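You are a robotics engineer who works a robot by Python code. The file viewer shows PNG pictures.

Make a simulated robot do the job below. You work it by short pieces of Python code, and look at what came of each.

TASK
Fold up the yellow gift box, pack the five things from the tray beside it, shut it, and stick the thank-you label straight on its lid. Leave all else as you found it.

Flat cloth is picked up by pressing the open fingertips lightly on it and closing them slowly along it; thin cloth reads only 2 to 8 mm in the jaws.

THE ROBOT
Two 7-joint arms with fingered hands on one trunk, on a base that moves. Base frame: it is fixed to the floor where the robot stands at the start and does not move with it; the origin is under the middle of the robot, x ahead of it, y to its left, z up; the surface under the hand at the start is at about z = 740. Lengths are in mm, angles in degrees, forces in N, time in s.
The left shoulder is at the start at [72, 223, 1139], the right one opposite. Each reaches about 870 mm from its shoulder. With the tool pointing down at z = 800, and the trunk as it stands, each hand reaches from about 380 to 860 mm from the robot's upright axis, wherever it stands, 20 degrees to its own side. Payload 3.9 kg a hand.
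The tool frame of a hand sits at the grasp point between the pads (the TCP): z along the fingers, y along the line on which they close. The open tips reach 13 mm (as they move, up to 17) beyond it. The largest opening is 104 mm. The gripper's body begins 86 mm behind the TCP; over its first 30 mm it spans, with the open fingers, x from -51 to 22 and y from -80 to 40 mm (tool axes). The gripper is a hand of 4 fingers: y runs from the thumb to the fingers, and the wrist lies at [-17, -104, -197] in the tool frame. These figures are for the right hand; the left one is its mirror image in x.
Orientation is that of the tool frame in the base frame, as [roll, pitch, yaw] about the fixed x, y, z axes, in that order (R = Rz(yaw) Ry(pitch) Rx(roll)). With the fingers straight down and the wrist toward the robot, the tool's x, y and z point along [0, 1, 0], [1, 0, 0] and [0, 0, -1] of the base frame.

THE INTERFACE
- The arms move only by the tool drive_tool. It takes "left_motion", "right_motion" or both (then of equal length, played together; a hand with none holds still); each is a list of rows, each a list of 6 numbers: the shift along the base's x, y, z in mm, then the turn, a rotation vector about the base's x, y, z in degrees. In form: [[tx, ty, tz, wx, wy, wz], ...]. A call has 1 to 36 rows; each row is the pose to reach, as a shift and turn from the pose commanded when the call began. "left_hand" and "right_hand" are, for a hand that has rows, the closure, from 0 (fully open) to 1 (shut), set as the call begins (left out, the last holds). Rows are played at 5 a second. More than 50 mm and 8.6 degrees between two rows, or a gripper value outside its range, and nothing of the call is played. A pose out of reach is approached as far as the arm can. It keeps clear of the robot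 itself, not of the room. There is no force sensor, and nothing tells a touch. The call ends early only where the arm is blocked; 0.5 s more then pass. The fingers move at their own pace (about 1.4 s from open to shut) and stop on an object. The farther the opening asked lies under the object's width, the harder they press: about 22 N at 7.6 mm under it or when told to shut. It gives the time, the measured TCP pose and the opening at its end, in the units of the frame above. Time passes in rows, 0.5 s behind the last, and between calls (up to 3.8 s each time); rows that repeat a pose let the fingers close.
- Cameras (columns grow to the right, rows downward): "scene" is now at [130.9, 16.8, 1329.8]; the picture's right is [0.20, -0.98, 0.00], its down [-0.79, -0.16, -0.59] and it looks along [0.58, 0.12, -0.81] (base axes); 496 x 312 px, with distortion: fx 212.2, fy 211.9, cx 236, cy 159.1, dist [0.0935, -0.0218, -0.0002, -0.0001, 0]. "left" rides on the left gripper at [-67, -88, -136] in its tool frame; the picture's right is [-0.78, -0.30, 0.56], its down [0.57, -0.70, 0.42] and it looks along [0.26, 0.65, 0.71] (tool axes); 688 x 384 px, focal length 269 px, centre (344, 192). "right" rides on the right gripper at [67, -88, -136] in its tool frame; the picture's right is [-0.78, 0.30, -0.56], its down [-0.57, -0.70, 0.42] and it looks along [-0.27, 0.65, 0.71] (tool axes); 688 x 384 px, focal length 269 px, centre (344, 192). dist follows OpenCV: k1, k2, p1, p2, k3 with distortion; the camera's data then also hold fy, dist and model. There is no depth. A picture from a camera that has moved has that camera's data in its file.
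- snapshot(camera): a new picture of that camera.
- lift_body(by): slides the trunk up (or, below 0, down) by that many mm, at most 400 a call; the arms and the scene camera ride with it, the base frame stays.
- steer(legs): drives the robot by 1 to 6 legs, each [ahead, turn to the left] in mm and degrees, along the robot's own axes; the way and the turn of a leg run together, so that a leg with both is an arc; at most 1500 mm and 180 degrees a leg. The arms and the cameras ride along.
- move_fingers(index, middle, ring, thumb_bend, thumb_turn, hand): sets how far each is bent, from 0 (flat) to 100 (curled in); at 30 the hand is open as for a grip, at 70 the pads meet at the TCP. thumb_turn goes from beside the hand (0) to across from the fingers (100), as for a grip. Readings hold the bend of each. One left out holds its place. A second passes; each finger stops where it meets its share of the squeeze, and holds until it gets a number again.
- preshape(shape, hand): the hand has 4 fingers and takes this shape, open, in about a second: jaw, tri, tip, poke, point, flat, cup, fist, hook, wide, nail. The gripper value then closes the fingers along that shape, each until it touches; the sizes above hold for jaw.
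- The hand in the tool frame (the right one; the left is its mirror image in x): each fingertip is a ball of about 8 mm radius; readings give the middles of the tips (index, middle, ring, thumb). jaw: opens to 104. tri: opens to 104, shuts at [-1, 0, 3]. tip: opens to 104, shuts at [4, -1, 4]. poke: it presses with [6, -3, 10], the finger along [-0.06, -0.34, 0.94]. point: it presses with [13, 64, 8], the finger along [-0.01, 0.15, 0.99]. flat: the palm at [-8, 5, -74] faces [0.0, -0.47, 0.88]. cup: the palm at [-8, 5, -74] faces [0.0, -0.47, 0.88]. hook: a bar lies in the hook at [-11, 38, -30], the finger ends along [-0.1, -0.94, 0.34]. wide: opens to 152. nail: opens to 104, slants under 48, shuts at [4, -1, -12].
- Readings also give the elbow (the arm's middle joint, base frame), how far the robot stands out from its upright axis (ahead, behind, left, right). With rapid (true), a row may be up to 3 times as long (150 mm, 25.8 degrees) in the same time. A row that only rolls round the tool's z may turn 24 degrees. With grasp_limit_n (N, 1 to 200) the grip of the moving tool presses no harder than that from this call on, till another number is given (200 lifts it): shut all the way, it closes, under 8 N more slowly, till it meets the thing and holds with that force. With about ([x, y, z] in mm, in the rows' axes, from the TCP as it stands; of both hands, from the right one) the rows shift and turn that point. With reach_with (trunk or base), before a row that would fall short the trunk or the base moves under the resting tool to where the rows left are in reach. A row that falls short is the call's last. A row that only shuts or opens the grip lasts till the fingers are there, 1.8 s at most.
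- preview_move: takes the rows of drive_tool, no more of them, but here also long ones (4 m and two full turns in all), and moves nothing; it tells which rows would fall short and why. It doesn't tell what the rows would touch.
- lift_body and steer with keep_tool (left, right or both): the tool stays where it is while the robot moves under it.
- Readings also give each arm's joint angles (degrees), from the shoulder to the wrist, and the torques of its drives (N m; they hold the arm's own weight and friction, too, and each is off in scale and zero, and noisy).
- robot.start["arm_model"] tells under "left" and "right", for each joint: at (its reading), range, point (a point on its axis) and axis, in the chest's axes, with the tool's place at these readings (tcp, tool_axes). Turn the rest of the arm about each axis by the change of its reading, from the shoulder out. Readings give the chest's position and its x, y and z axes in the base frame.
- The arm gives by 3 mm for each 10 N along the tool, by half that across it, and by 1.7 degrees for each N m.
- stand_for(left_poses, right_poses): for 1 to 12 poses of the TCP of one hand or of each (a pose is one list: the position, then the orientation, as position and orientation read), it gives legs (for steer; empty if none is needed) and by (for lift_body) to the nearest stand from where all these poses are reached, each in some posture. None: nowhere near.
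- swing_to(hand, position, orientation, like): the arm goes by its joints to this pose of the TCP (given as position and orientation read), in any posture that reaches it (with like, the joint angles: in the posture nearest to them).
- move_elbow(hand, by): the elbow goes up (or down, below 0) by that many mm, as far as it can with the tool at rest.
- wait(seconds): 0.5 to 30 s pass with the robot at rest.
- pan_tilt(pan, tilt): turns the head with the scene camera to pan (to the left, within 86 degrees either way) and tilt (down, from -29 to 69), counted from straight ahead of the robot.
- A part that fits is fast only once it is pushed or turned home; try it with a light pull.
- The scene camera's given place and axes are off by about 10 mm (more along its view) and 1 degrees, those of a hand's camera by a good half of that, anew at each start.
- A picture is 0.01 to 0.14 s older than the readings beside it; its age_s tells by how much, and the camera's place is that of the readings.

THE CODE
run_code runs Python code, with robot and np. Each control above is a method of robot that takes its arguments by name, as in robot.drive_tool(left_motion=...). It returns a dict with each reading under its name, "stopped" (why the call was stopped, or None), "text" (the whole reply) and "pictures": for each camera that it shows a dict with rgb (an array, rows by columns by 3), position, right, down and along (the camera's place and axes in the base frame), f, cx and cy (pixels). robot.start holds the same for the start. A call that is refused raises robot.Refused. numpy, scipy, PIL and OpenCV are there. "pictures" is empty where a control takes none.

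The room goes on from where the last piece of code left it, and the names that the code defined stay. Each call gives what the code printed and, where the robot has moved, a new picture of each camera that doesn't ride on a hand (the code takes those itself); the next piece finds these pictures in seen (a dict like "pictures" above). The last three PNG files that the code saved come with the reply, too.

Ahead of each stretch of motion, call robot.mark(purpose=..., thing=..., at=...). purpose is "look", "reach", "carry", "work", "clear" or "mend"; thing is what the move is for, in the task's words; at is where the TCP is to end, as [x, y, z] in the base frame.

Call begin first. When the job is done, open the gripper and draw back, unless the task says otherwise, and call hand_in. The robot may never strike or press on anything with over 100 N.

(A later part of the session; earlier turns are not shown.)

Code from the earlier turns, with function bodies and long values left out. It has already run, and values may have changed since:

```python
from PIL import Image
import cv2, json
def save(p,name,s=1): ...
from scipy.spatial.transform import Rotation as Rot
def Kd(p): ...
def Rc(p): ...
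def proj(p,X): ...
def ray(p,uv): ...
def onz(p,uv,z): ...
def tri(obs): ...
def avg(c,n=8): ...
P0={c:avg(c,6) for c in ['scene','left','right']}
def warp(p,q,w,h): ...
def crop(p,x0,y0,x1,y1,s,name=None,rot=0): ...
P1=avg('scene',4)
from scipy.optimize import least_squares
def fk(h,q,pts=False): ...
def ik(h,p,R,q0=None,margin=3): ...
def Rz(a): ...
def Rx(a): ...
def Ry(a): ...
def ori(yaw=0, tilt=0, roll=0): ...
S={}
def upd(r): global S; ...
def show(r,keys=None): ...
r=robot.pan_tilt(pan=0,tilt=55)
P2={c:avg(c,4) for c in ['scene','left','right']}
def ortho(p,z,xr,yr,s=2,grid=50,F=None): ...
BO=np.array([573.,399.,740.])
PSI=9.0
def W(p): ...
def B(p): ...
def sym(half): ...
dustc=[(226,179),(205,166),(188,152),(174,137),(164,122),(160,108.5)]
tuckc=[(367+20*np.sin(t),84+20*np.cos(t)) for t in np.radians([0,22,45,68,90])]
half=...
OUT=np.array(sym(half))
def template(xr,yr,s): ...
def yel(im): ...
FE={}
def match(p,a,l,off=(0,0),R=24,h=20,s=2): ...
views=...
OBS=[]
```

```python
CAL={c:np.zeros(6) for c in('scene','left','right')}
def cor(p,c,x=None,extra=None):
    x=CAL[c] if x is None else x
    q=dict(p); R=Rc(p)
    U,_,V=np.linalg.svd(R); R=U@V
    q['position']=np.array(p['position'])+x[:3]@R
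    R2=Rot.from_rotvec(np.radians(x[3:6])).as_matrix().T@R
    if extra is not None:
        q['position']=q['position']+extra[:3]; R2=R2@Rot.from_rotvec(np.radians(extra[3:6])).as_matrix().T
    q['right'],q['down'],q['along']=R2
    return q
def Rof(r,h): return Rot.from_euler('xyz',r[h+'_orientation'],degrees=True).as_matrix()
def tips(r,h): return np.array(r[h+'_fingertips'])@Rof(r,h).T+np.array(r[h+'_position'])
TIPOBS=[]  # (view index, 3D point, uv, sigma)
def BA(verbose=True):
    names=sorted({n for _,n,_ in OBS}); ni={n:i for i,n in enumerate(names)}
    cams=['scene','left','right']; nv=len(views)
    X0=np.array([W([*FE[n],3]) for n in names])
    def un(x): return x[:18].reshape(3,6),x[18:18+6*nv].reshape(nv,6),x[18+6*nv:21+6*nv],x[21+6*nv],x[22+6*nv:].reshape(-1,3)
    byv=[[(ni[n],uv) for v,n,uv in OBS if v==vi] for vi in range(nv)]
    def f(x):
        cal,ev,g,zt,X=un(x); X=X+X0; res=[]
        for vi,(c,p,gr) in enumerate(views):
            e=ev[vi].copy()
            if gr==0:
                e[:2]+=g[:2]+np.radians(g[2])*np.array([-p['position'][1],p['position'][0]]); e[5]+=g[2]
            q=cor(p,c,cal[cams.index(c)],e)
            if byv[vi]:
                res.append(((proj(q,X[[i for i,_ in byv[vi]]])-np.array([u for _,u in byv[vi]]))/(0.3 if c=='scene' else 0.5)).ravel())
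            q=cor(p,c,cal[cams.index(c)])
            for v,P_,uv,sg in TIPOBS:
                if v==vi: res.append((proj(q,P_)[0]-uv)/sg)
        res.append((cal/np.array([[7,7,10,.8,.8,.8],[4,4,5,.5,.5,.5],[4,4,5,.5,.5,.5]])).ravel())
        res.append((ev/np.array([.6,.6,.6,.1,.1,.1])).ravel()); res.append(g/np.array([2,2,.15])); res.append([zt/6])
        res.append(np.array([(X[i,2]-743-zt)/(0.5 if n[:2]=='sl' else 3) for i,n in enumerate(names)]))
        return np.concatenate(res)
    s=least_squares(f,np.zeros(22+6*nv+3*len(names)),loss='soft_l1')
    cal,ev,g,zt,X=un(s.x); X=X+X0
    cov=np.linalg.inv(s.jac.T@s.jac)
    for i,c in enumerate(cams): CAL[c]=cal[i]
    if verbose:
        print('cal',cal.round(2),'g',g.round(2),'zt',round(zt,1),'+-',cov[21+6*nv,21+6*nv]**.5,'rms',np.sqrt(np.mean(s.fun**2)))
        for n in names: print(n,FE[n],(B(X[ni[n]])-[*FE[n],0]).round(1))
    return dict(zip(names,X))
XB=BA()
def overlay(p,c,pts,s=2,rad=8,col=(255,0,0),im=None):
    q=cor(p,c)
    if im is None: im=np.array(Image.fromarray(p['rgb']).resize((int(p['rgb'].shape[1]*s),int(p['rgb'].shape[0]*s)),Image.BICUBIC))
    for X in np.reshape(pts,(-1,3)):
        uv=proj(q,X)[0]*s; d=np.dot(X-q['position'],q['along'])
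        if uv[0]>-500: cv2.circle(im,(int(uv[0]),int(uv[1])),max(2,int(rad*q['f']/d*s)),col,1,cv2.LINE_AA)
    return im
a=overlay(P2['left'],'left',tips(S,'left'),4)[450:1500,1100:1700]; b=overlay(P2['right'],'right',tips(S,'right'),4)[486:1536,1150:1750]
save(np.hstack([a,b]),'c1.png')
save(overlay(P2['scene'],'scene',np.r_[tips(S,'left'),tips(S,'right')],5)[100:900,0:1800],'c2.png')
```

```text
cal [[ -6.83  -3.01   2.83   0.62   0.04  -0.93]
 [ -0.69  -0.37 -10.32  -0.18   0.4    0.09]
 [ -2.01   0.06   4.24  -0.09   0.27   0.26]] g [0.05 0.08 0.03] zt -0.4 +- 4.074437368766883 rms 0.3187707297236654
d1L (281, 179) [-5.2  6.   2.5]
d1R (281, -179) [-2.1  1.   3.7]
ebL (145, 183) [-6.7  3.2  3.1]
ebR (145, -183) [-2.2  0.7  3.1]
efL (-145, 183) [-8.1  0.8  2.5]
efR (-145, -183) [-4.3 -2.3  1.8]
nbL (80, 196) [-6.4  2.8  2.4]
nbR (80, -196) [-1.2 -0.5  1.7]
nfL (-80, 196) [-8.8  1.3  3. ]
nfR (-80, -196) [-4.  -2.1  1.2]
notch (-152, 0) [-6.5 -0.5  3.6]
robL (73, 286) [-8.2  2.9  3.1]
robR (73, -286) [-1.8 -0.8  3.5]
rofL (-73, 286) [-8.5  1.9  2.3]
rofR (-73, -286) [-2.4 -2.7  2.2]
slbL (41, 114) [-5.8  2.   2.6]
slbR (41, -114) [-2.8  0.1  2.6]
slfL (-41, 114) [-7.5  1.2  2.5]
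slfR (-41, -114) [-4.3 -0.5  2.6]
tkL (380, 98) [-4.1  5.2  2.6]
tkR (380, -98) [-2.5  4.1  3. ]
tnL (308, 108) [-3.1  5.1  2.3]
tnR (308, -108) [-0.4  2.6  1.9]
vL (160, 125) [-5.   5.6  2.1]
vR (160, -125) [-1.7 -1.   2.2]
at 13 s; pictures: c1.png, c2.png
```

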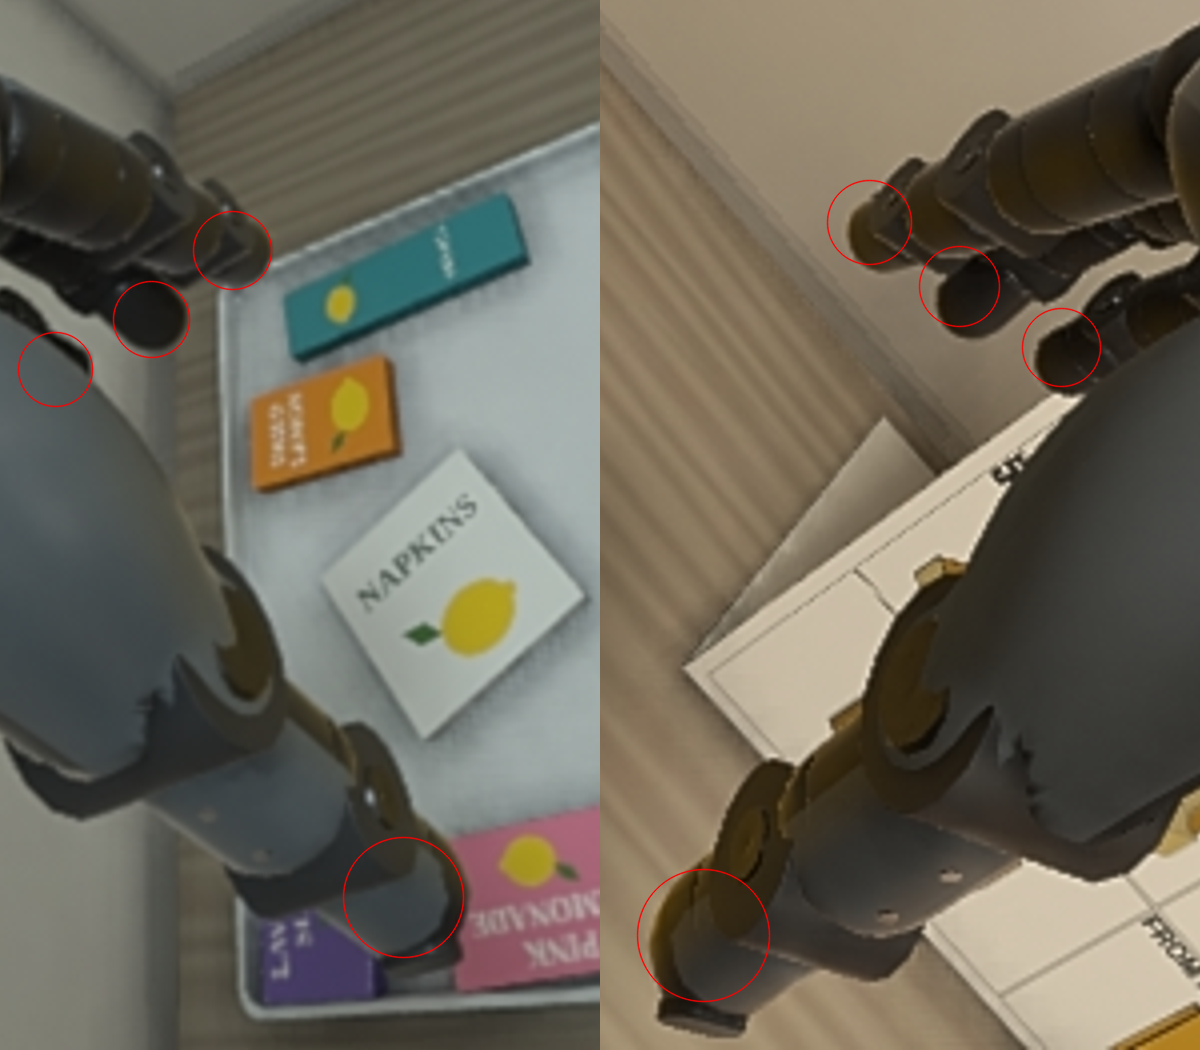

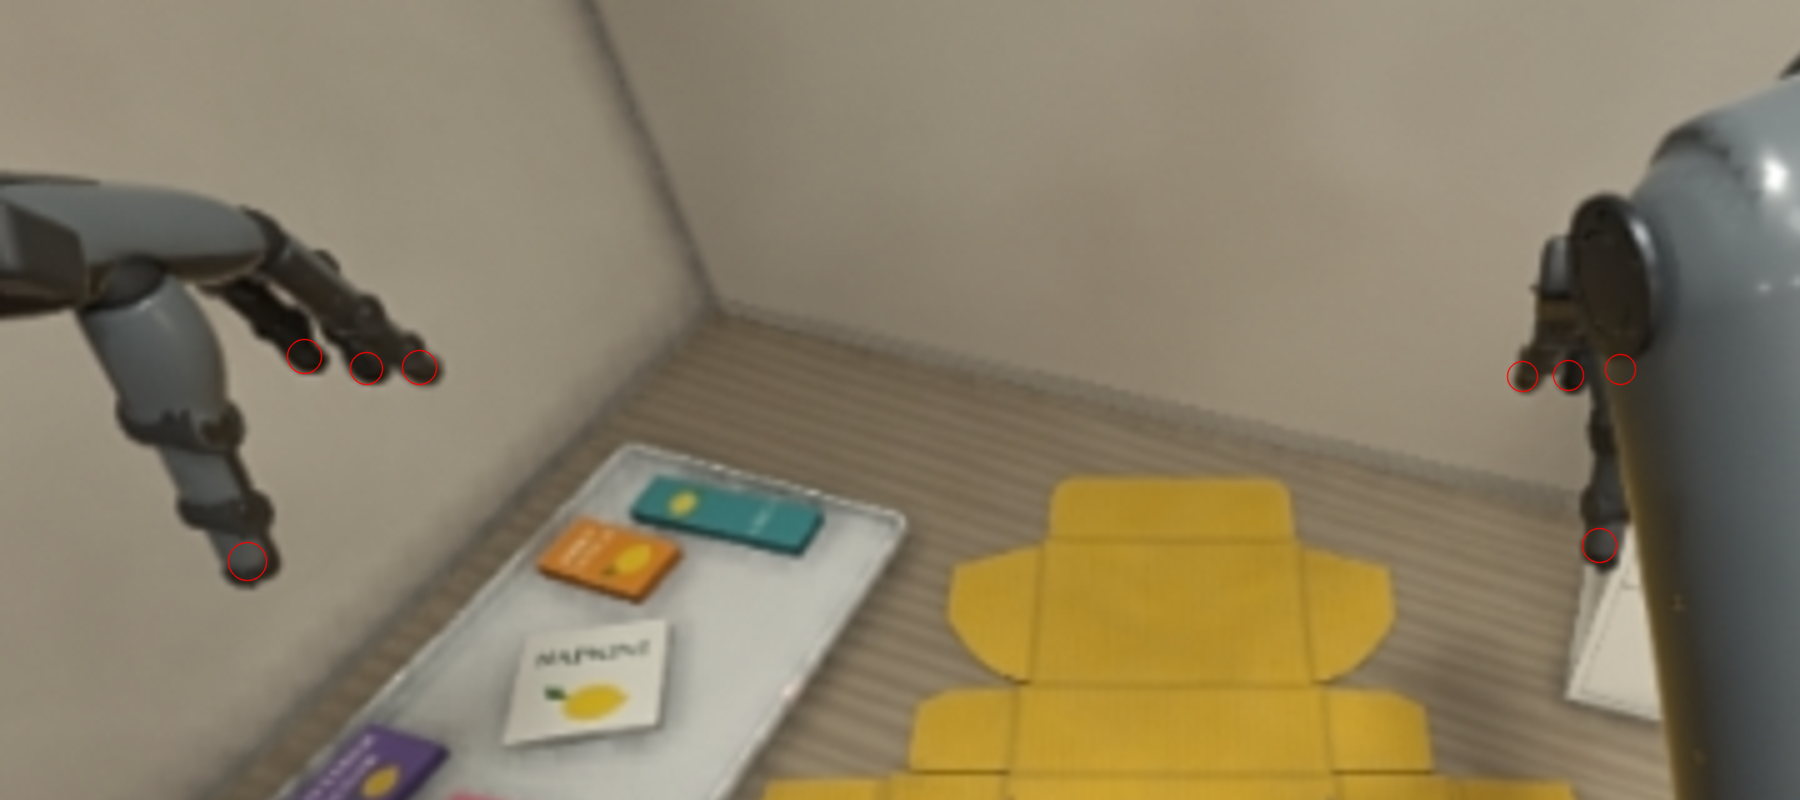

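```python
TL=tips(S,'left');TR=tips(S,'right')
TIPOBS=[(5,TL[0],np.array([234+1100,255+450])/4,1),(5,TL[1],np.array([149+1100,316+450])/4,.7),(5,TL[3],np.array([404+1100,902+450])/4,1.5),
(6,TR[0],np.array([288+1150,232+486])/4,1),(6,TR[1],np.array([375+1150,298+486])/4,.7),(6,TR[2],np.array([473+1150,356+486])/4,1),(6,TR[3],np.array([114+1150,936+486])/4,1.5),
(4,TL[0],np.array([421,468])/5,.5),(4,TL[1],np.array([368,469])/5,.5),(4,TL[2],np.array([307,458])/5,.5),(4,TL[3],np.array([250,663])/5,.6),(4,TR[0],np.array([1525,477])/5,.5),(4,TR[1],np.array([1571,478])/5,.5)]
XB=BA(False); print(CAL)
def fitframe(XB):
    n=list(XB); A=np.array([FE[k] for k in n],float); Y=np.array([XB[k][:2] for k in n])
    a=A-A.mean(0); y=Y-Y.mean(0); th=np.arctan2((a[:,0]*y[:,1]-a[:,1]*y[:,0]).sum(),(a*y).sum())
    R=Rz(np.degrees(th))[:2,:2]; o=Y.mean(0)-R@A.mean(0)
    return o,np.degrees(th),np.mean([XB[k][2] for k in n]),np.sqrt((y*y).sum()/(a*a).sum())
o,th,zz,sc=fitframe(XB); print(o,th,zz,sc)
BO=np.array([o[0],o[1],740.]); PSI=th
CMD={}
def sync(h=None):
    for k in ([h] if h else ['left','right']): CMD[k]=(np.array(S[k+'_position'],float),Rof(S,k))
sync()
def OB(yaw=0,tilt=0,roll=0): return Rz(PSI)@ori(yaw,tilt,roll)
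def pose(p,yaw=0,tilt=0,roll=0,pt=(0,0,0),R=None):
    R=OB(yaw,tilt,roll) if R is None else R
    return (W(p)-R@np.array(pt,float),R)
def dense(h,wps,v=40,w=8.0,start=None):
    p0,R0=start or CMD[h]; out=[]
    for wp in wps:
        p1,R1=wp[0],wp[1]; vv=wp[2] if len(wp)>2 else v
        rv=Rot.from_matrix(R1@R0.T).as_rotvec()
        n=max(1,int(np.ceil(np.linalg.norm(p1-p0)/vv-1e-6)),int(np.ceil(np.degrees(np.linalg.norm(rv))/w-1e-6)))
        for i in range(1,n+1): out.append((p0+(p1-p0)*i/n,Rot.from_rotvec(rv*i/n).as_matrix()@R0))
        p0,R0=p1,R1
    return out
def torows(h,seq):
    p0,R0=CMD[h]
    return [[*map(float,(p-p0).round(2)),*map(float,np.degrees(Rot.from_matrix(R@R0.T).as_rotvec()).round(3))] for p,R in seq]
def stretch(h,seq,n):
    if len(seq)==n: return seq
    full=[CMD[h]]+seq; out=[]
    for i in range(1,n+1):
        t=i*len(seq)/n; k=min(int(t),len(seq)-1); f=t-k
        (p0,R0),(p1,R1)=full[k],full[k+1]
        out.append((p0+(p1-p0)*f,Rot.from_rotvec(Rot.from_matrix(R1@R0.T).as_rotvec()*f).as_matrix()@R0))
    return out
def status(r=None):
    r=r or S
    for h in('left','right'):
        p=np.array(r[h+'_position']); e=p-CMD[h][0]; er=np.degrees(Rot.from_matrix(Rof(r,h)@CMD[h][1].T).as_rotvec())
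        print(f" {h} B={B(p).round(1)} err={(e@Rz(PSI)).round(1)} rot={(er@Rz(PSI)).round(1)} w={r[h+'_width']} {r[h+'_shape']} bend={r[h+'_bend']}\n   q={r[h+'_joint angles']} tq={r[h+'_joint torques']}\n   tipsB={B(tips(r,h)).round(1).tolist()}")
def go(left=None,right=None,lh=None,rh=None,v=40,w=8.0,pv=False,quiet=False,**kw):
    seq={h:dense(h,x,v,w) for h,x in(('left',left),('right',right)) if x is not None}
    n=max(len(s) for s in seq.values()); seq={h:stretch(h,s,n) for h,s in seq.items()}
    if pv:
        k=max(1,int(np.ceil(n/36)))
        r=robot.preview_move(**{h+'_motion':torows(h,s[::-1][::k][::-1]) for h,s in seq.items()}); print(n,'rows:',r['text'][:900]); return r
    i=0
    while i<n:
        args={h+'_motion':torows(h,s[i:i+36]) for h,s in seq.items()}
        if i==0:
            if lh is not None: args['left_hand']=lh
            if rh is not None: args['right_hand']=rh
        r=robot.drive_tool(**args,**kw); upd(r)
        for h,s in seq.items(): CMD[h]=s[i:i+36][-1]
        i+=36
        if r['stopped']:
            print('STOPPED',r['stopped'],r['text'][:500]); status(); 
            for h in seq: sync(h)
            return r
    if not quiet: print('t',r['time_s'],'rows',n,'chest z',r['chest position'][2]); status()
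    return r
def snap(c,n=3): return avg(c,n)
def look(cs=('scene','left','right')):
    global L
    L={c:snap(c) for c in ('scene','left','right')}
    for c in cs:
        if c=='scene': crop(L[c],110,40,370,290,4.4,'scene.png')
        else: save(L[c],c+'.png',2)
go(left=[pose((15,70,45),-70)],right=[pose((-150,-60,60),5,20)],pv=True)
```

```text
{'scene': array([-7.01170308, -4.31865952,  3.4985173 ,  0.55463248, -0.04197498,
       -0.99247885]), 'left': array([ -0.62126098,  -0.67674033, -10.15876143,  -0.31573935,
         0.38216254,   0.08835068]), 'right': array([-5.16831572, -1.55996623,  3.05374195, -0.0728333 ,  0.37275997,
        0.08196683])}
[567.57246957 400.02561691] 9.718154394807296 743.4662344454182 1.0055393280157328
11 rows: every row is in reach
left fingertips at the last pose, as now bent (base frame): [[589.0, 415.0, 782.0], [610.0, 426.0, 781.0], [631.0, 438.0, 785.0], [541.0, 524.0, 784.0]]
right fingertips at the last pose, as now bent (base frame): [[481.0, 341.0, 817.0], [488.0, 319.0, 817.0], [493.0, 295.0, 820.0], [375.0, 301.0, 778.0]]
at 13 s; pictures: scene
```

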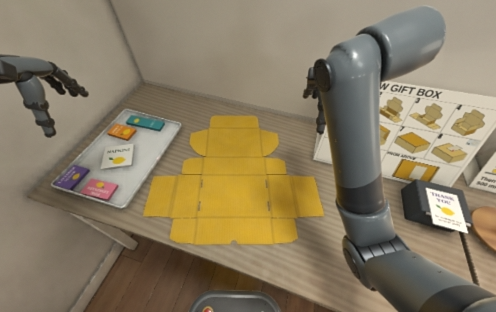

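```python
robot.mark(purpose='reach',thing='yellow gift box: floor and front wall',at=W((-150,-60,60)).round().tolist())
upd(robot.preshape(shape='nail',hand='right'))
print(S['right_fingertips'],S['right_bend'])
go(left=[pose((15,70,45),-70)],right=[pose((-150,-60,60),5,20)],lh=0.55,rh=0.6,v=38,w=7)
print(S['left_fingertips'],S['right_fingertips'])
look()
```

```text
[[11.9, 58.5, 3.5], [-10.8, -2.9, -40.4], [-29.9, -7.5, -51.1], [-0.9, -60.1, 1.3]] [32.0, 90.0, 93.0, 30.0, 98.0]
t 17.1 rows 11 chest z 1218.7
 left B=[15.1 72.4 45.8] err=[0.1 2.4 0.8] rot=[ 0.3 -0.1  0.1] w=46.5 jaw bend=[52.0, 52.0, 52.0, 52.0, 100.0]
   q=[10.9, 34.4, -34.8, 110.9, 50.9, -64.2, -28.1] tq=[9.24, 3.68, 6.12, 7.11, -0.38, 0.56, -0.08]
   tipsB=[[16.6, 40.2, 41.7], [36.3, 46.7, 41.9], [56.7, 54.4, 45.8], [4.2, 102.7, 42.7]]
 right B=[-150.5  -60.6   60.6] err=[-0.5 -0.6  0.6] rot=[0.1 0.3 0.1] w=41.6 nail bend=[64.0, 93.0, 95.0, 42.0, 100.0]
   q=[-38.2, 24.9, -51.8, 122.0, -65.5, -42.4, 68.6] tq=[-1.37, -1.18, -1.71, 7.75, -0.97, 0.45, -0.13]
   tipsB=[[-130.1, -48.6, 81.2], [-168.3, -73.5, 101.7], [-172.6, -92.9, 108.8], [-183.0, -62.5, 63.0]]
[[-9.6, 30.8, 4.0], [11.1, 31.4, 3.8], [32.9, 31.2, 0.0], [0.2, -32.2, 3.2]] [[10.2, 27.0, -12.2], [-11.2, -3.9, -45.1], [-30.1, -7.2, -53.8], [1.0, -29.9, -13.2]]
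at 17 s; pictures: scene, scene.png, left.png, right.png
```

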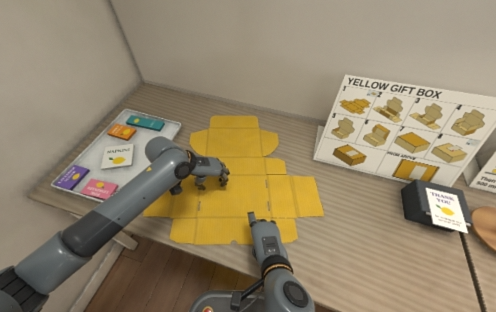

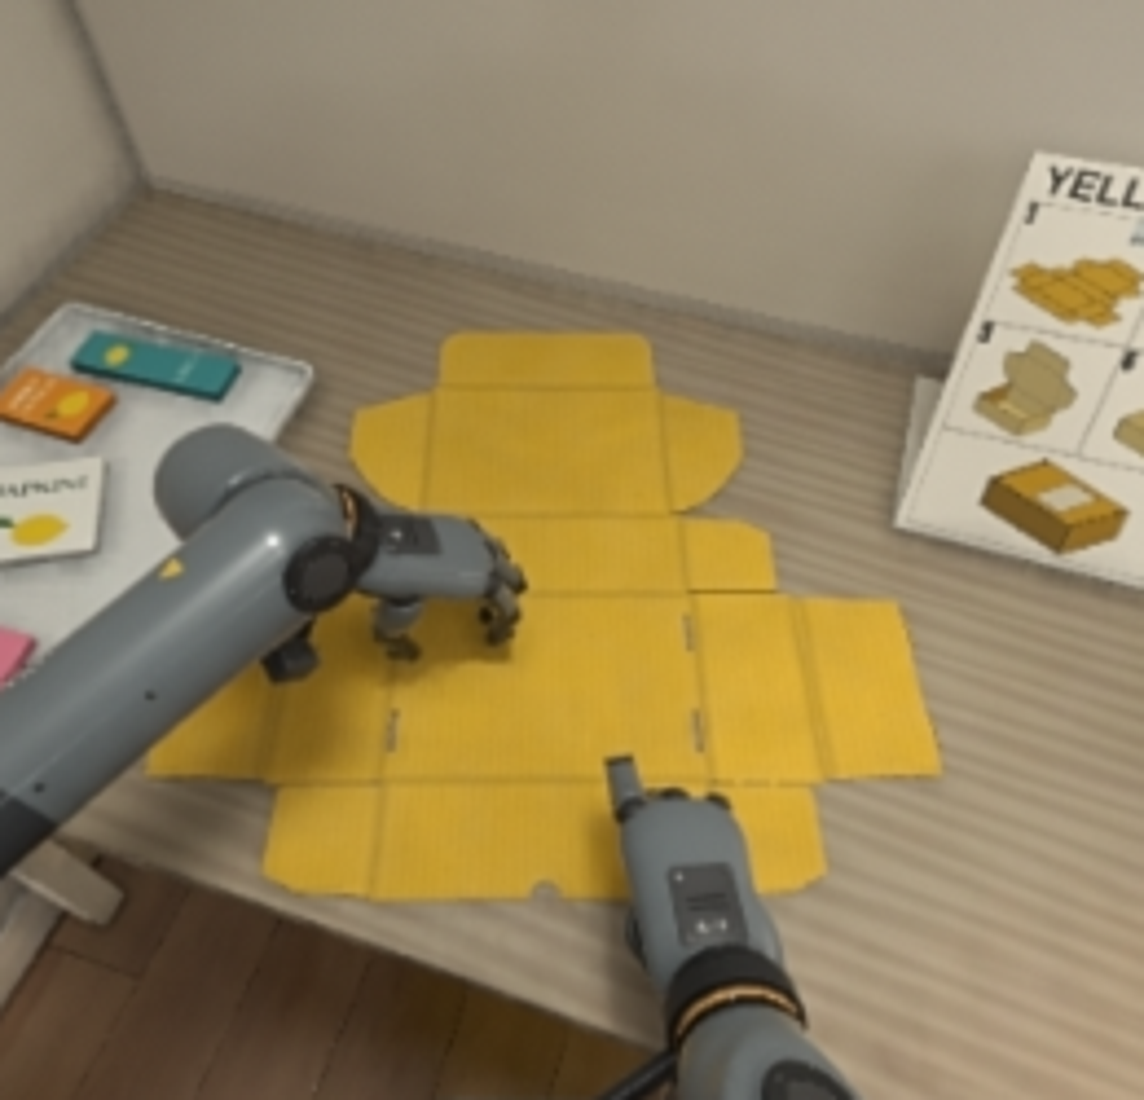

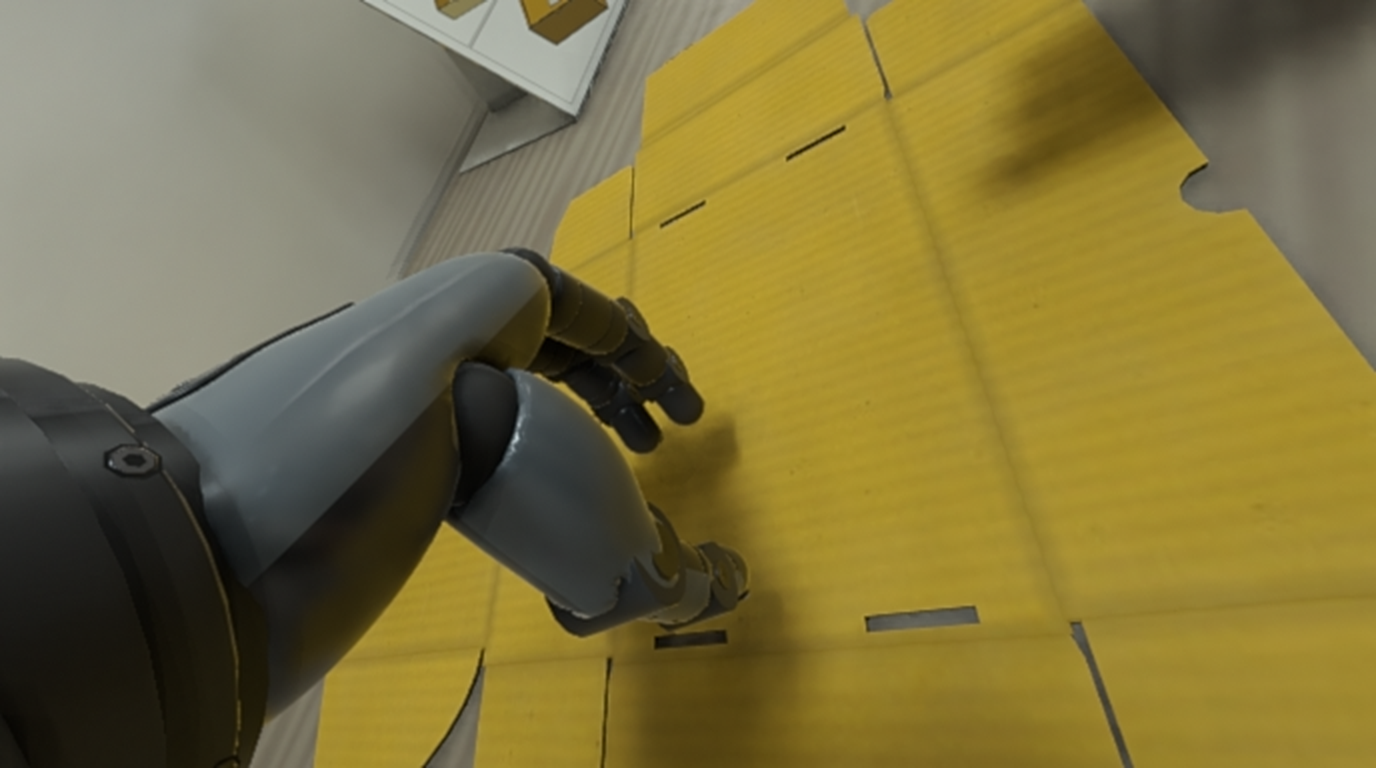

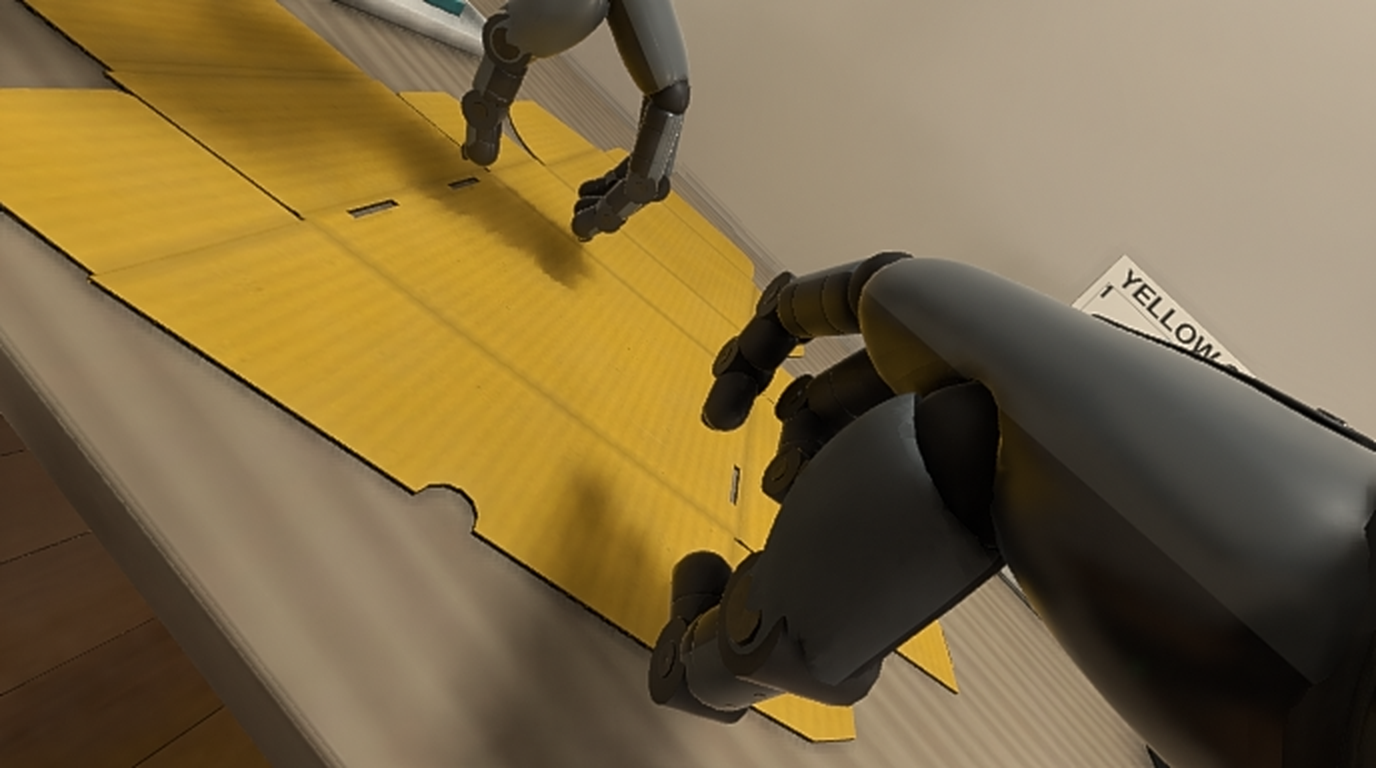

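```python
L3=dict(L); S3=dict(S)
for c in('scene','left','right'):
    p=L[c]; views.append((c,p,1)); vi=len(views)-1; o=[]
    for n,(a,l) in FE.items():
        q=cor(p,c)
        if c!='scene' and np.linalg.norm(W([a,l,3])-q['position'])>400: continue
        m=match(q,a,l,R=7)
        if m and m[1]>(0.7 if n[:2]=='sl' else 0.9):
            OBS.append((vi,n,m[0])); o.append(f"{n}({m[2][0]-a:.1f},{m[2][1]-l:.1f})")
    print(c,' '.join(o))
XB=BA(True); print(fitframe(XB))
def intool(h,uv,x0,s=2):
    q=cor(L[h],h); v=ray(q,np.array(uv)/s)[0]; R=Rof(S,h); o=(q['position']-S[h+'_position'])@R; v=v@R
    return (o+v*(x0-o[0])/v[0]).round(1)
print('thumb IP',intool('right',(662,675),10),'MCP',intool('right',(742,612),13),'tip',intool('right',(701,580),1))
print('index DIP',intool('right',(725,357),19),'PIP',intool('right',(770,298),20),'tip',intool('right',(725,408),10))
im=overlay(L['right'],'right',np.r_[tips(S,'left'),tips(S,'right')],6)
im=(255*(im/255.)**0.6).astype(np.uint8)
save(im[0:900,1250:2250],'c1.png'); save(im[750:2304,1750:2850],'c2.png',0.75)
```

```text
scene slfL(-0.5,1.2) slfR(-0.9,-0.2) slbR(1.1,-1.1) rofL(0.2,1.3) rofR(-0.7,-2.3) robR(1.0,-2.5) efL(-0.8,1.5) efR(-1.1,-1.4) ebR(1.4,-1.5) d1L(1.4,2.1) d1R(1.4,-3.0) tkL(1.2,0.5) tkR(1.2,-0.5) tnL(2.4,0.5) tnR(1.7,-1.7) nfL(-0.5,2.3) nfR(-2.4,-2.2) nbR(0.8,-1.6) vR(1.0,-3.7) notch(-1.3,0.0)
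left slfL(-1.2,1.6) slfR(-1.8,0.5) slbR(0.1,0.5)
right slfR(-4.3,2.5)
cal [[-7.38 -3.78  3.56  0.59 -0.02 -0.96]
 [-0.48 -0.21 -9.3  -0.27  0.32  0.11]
 [-5.33 -1.63  3.37 -0.1   0.48  0.09]] g [0.03 0.14 0.02] zt -1.4 +- 1.1795709184627847 rms 0.3805678942024994
d1L (281, 179) [2.5 2.4 1.3]
d1R (281, -179) [ 1.8 -2.8  2.1]
ebL (145, 183) [1.  1.2 2.1]
ebR (145, -183) [ 1.3 -1.5  2. ]
efL (-145, 183) [-0.5  2.2  1.8]
efR (-145, -183) [-1.1 -1.1  1.1]
nbL (80, 196) [1.4 1.5 1.6]
nbR (80, -196) [ 1.9 -1.9  0.6]
nfL (-80, 196) [-0.9  2.   2.5]
nfR (-80, -196) [-1.2 -1.7  0.6]
notch (-152, 0) [-1.3  0.7  3.1]
robL (73, 286) [0.6 1.7 2.5]
robR (73, -286) [ 0.2 -2.1  2.7]
rofL (-73, 286) [0.5 2.4 1.7]
rofR (-73, -286) [-0.3 -2.4  1.2]
slbL (41, 114) [1.2 1.1 1.6]
slbR (41, -114) [ 1.3 -0.7  1.6]
slfL (-41, 114) [-0.3  1.5  1.6]
slfR (-41, -114) [-0.6 -0.3  1.6]
tkL (380, 98) [2.7 0.4 1.4]
tkR (380, -98) [ 2.3 -0.7  1.5]
tnL (308, 108) [3.7 1.1 1.2]
tnR (308, -108) [ 4.3 -1.5  0.3]
vL (160, 125) [2.  3.3 1. ]
vR (160, -125) [ 2.3 -3.4  1.1]
(array([568.53253778, 400.32032419]), np.float64(9.66485523945491), np.float64(741.5836764142695), np.float64(1.0088910143768528))
thumb IP [ 10.  -57.3 -21. ] MCP [ 13.  -48.4 -48.5] tip [  1.  -29.2 -10.3]
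index DIP [ 19.   40.  -15.6] PIP [ 20.   54.2 -35.2] tip [10.  26.8 -9.7]
at 17 s; pictures: c1.png, c2.png
```

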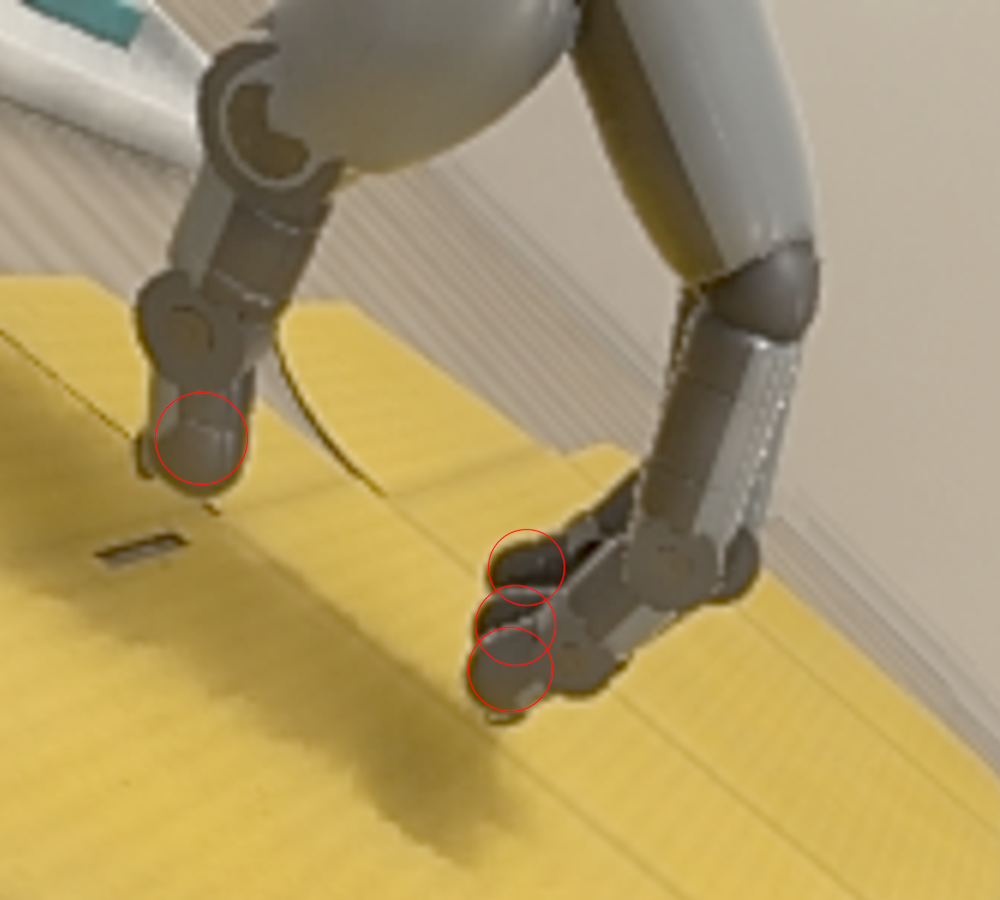

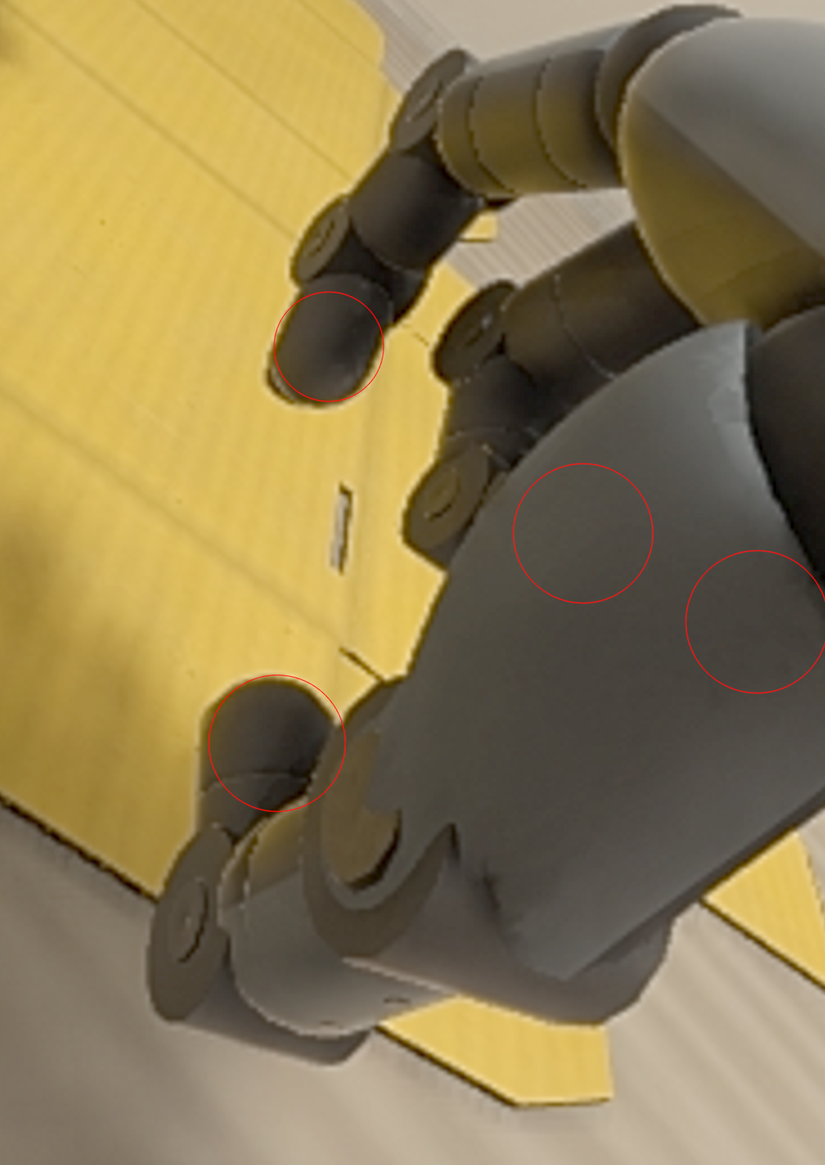

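```python
o,th,zz,sc=fitframe(XB); BO=np.array([o[0],o[1],739.]); PSI=th
print('thumb IP',intool('right',(667.7,659),10),intool('right',(667.7,659),8))
robot.mark(purpose='reach',thing='yellow gift box: hold floor, nail at front wall edge',at=W((-145,-60,0)).round().tolist())
upd(robot.move_fingers(index=92,hand='right')); print(S['right_fingertips'],S['right_bend'])
TH=np.array(S['right_fingertips'][3])
go(left=[(*pose((15,70,22),-70),12),(*pose((15,70,13),-70),4)],right=[(*pose((-176,-60,24),0,0,pt=TH),15),(*pose((-174,-60,13),0,0,pt=TH),5)],w=6)
print(S['left_fingertips'],S['right_fingertips'])
look(('right',))
im=overlay(L['right'],'right',np.r_[tips(S,'left'),tips(S,'right')],6)
im=(255*(im/255.)**0.6).astype(np.uint8)
save(im[1300:2304,1500:2600],'c2.png')
```

```text
thumb IP [ 10.  -54.  -21.4] [  8.  -52.9 -17.8]
[[8.3, 3.4, -24.1], [-11.2, -3.9, -45.1], [-30.1, -7.2, -53.8], [1.0, -29.9, -13.2]] [80.0, 93.0, 95.0, 42.0, 100.0]
t 20.0 rows 7 chest z 1218.1
 left B=[14.7 71.1 17.3] err=[-0.3  1.1  4.3] rot=[ 0.1 -0.2  0.1] w=46.9 jaw bend=[53.0, 52.0, 52.0, 52.0, 100.0]
   q=[10.7, 33.0, -36.5, 106.3, 50.5, -60.6, -30.7] tq=[7.81, 4.79, 4.74, 5.64, -0.42, 0.01, -0.15]
   tipsB=[[16.3, 38.9, 13.3], [36.0, 45.5, 13.5], [56.3, 53.2, 17.4], [3.8, 101.4, 14.1]]
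 right B=[-145.   -62.6   -1. ] err=[-0.9 -1.6 -0.8] rot=[ 0.4 -0.1  0. ] w=18.2 fingers bend=[92.0, 93.0, 95.0, 42.0, 100.0]
   q=[-30.2, 14.9, -50.0, 116.5, -39.0, -58.6, 50.2] tq=[0.46, -2.52, -1.52, 7.43, -1.15, 0.68, -0.07]
   tipsB=[[-159.2, -56.3, 41.0], [-149.0, -74.1, 44.0], [-152.3, -93.0, 52.6], [-174.9, -61.7, 12.2]]
[[-9.6, 30.8, 4.0], [11.1, 31.4, 3.8], [32.9, 31.2, 0.0], [0.2, -32.2, 3.2]] [[6.6, -14.1, -42.0], [-11.2, -3.9, -45.1], [-30.1, -7.2, -53.8], [1.0, -29.9, -13.2]]
at 20 s; pictures: scene, right.png, c2.png
```

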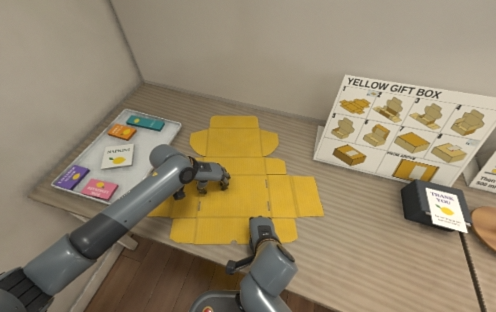

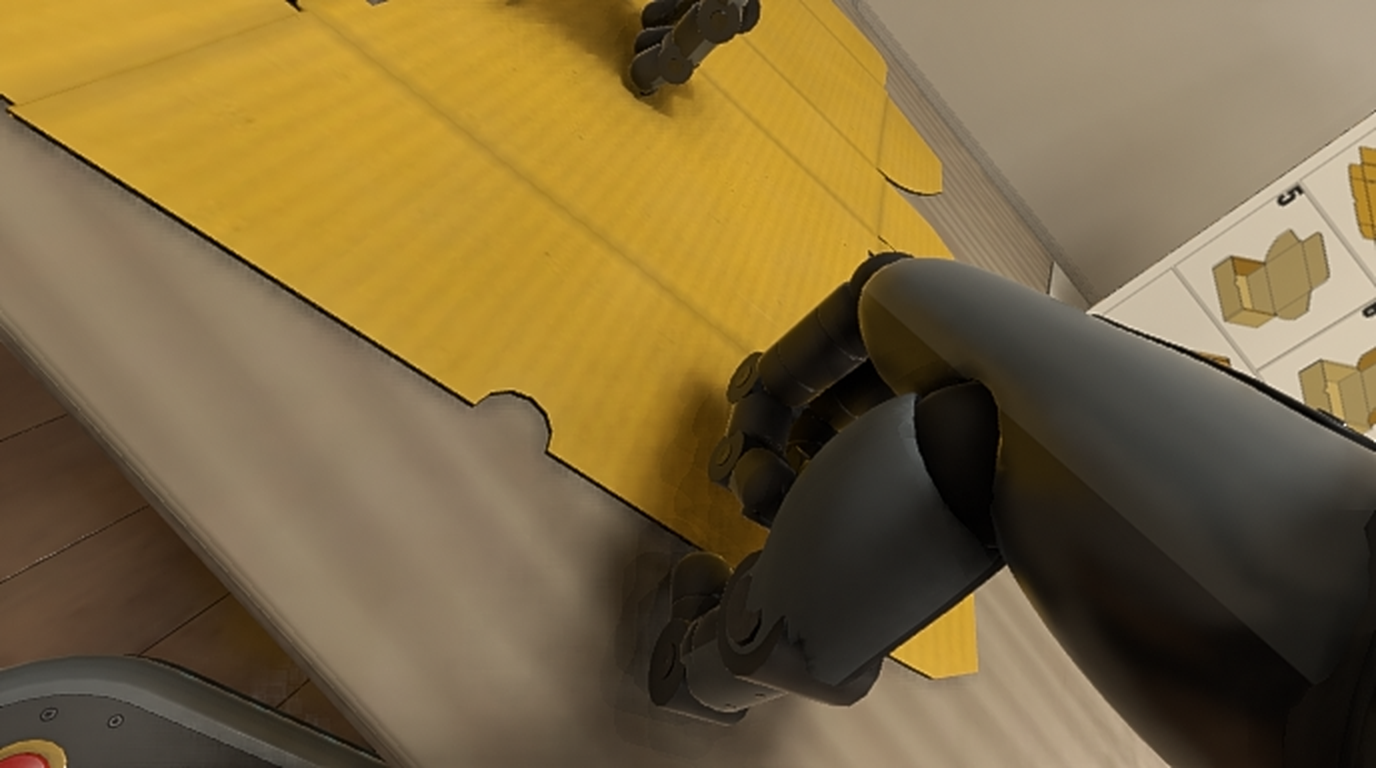

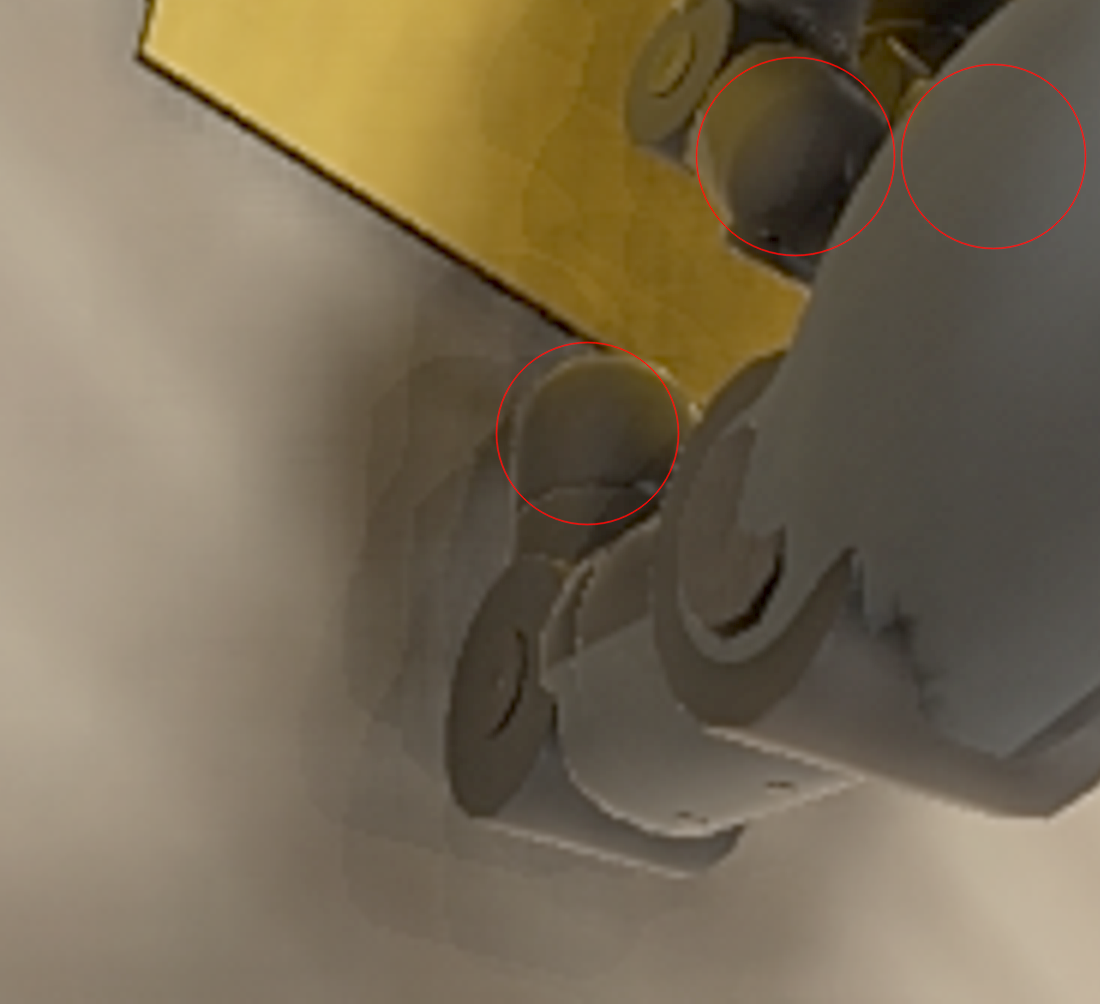

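```python
robot.mark(purpose='work',thing='yellow gift box: lift front wall',at=W((-126,-60,-4)).round().tolist())
go(right=[(*pose((-171,-60,9),0,0,pt=TH),3)])
go(right=[(*pose((-157,-60,9),0,0,pt=TH),4)])
look(('right',))
im=overlay(L['right'],'right',np.r_[tips(S,'left'),tips(S,'right')],6)
im=(255*(im/255.)**0.6).astype(np.uint8)
save(im[1300:2304,1500:2600],'c2.png')
def oL(c,z=3,xr=(-200,420),yr=(-320,320),s=1.7,name='o1.png'): save(ortho(cor(L[c],c),z,xr,yr,s,F=W),name)
oL('scene')
```

```text
t 20.9 rows 2 chest z 1218.0
 left B=[14.6 71.2 17.2] err=[-0.4  1.2  4.2] rot=[ 0.1 -0.2  0.2] w=47.1 jaw bend=[52.0, 52.0, 52.0, 52.0, 100.0]
   q=[10.7, 33.0, -36.5, 106.3, 50.4, -60.6, -30.6] tq=[7.44, 4.18, 4.93, 5.63, -0.54, 0.13, -0.2]
   tipsB=[[16.3, 39.0, 13.2], [35.9, 45.6, 13.4], [56.3, 53.3, 17.3], [3.7, 101.5, 14.0]]
 right B=[-142.3  -62.3   -3.4] err=[-1.2 -1.3  0.8] rot=[0.4 0.  0.1] w=18.1 fingers bend=[92.0, 93.0, 95.0, 42.0, 100.0]
   q=[-29.7, 14.7, -49.7, 115.7, -38.6, -58.3, 50.2] tq=[0.88, -3.27, -1.29, 6.66, -0.98, 0.43, -0.15]
   tipsB=[[-156.4, -56.0, 38.6], [-146.2, -73.8, 41.6], [-149.4, -92.8, 50.2], [-172.7, -61.7, 10.3]]
t 22.2 rows 4 chest z 1217.9
 left B=[15.3 71.1 15.6] err=[0.3 1.1 2.6] rot=[-0.2  0.  -0.1] w=47.6 jaw bend=[51.0, 52.0, 52.0, 51.0, 100.0]
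   q=[10.8, 33.0, -36.2, 106.1, 51.1, -60.6, -31.0] tq=[6.78, 3.89, 3.84, 5.33, -0.02, -0.11, -0.13]
   tipsB=[[16.5, 37.6, 11.6], [36.5, 45.4, 11.9], [56.9, 53.0, 15.7], [4.5, 101.4, 12.3]]
 right B=[-128.   -63.5   -3.7] err=[-0.9 -2.5  0.5] rot=[0.4 0.  0. ] w=19.3 fingers bend=[92.0, 93.0, 95.0, 41.0, 100.0]
   q=[-27.6, 13.6, -48.8, 114.9, -36.8, -59.2, 49.0] tq=[2.64, -3.91, -1.19, 7.22, -1.42, 1.18, -0.02]
   tipsB=[[-142.1, -57.2, 38.3], [-131.9, -75.0, 41.3], [-135.2, -94.0, 49.9], [-158.5, -63.2, 9.5]]
at 22 s; pictures: scene, right.png, c2.png, o1.png
```

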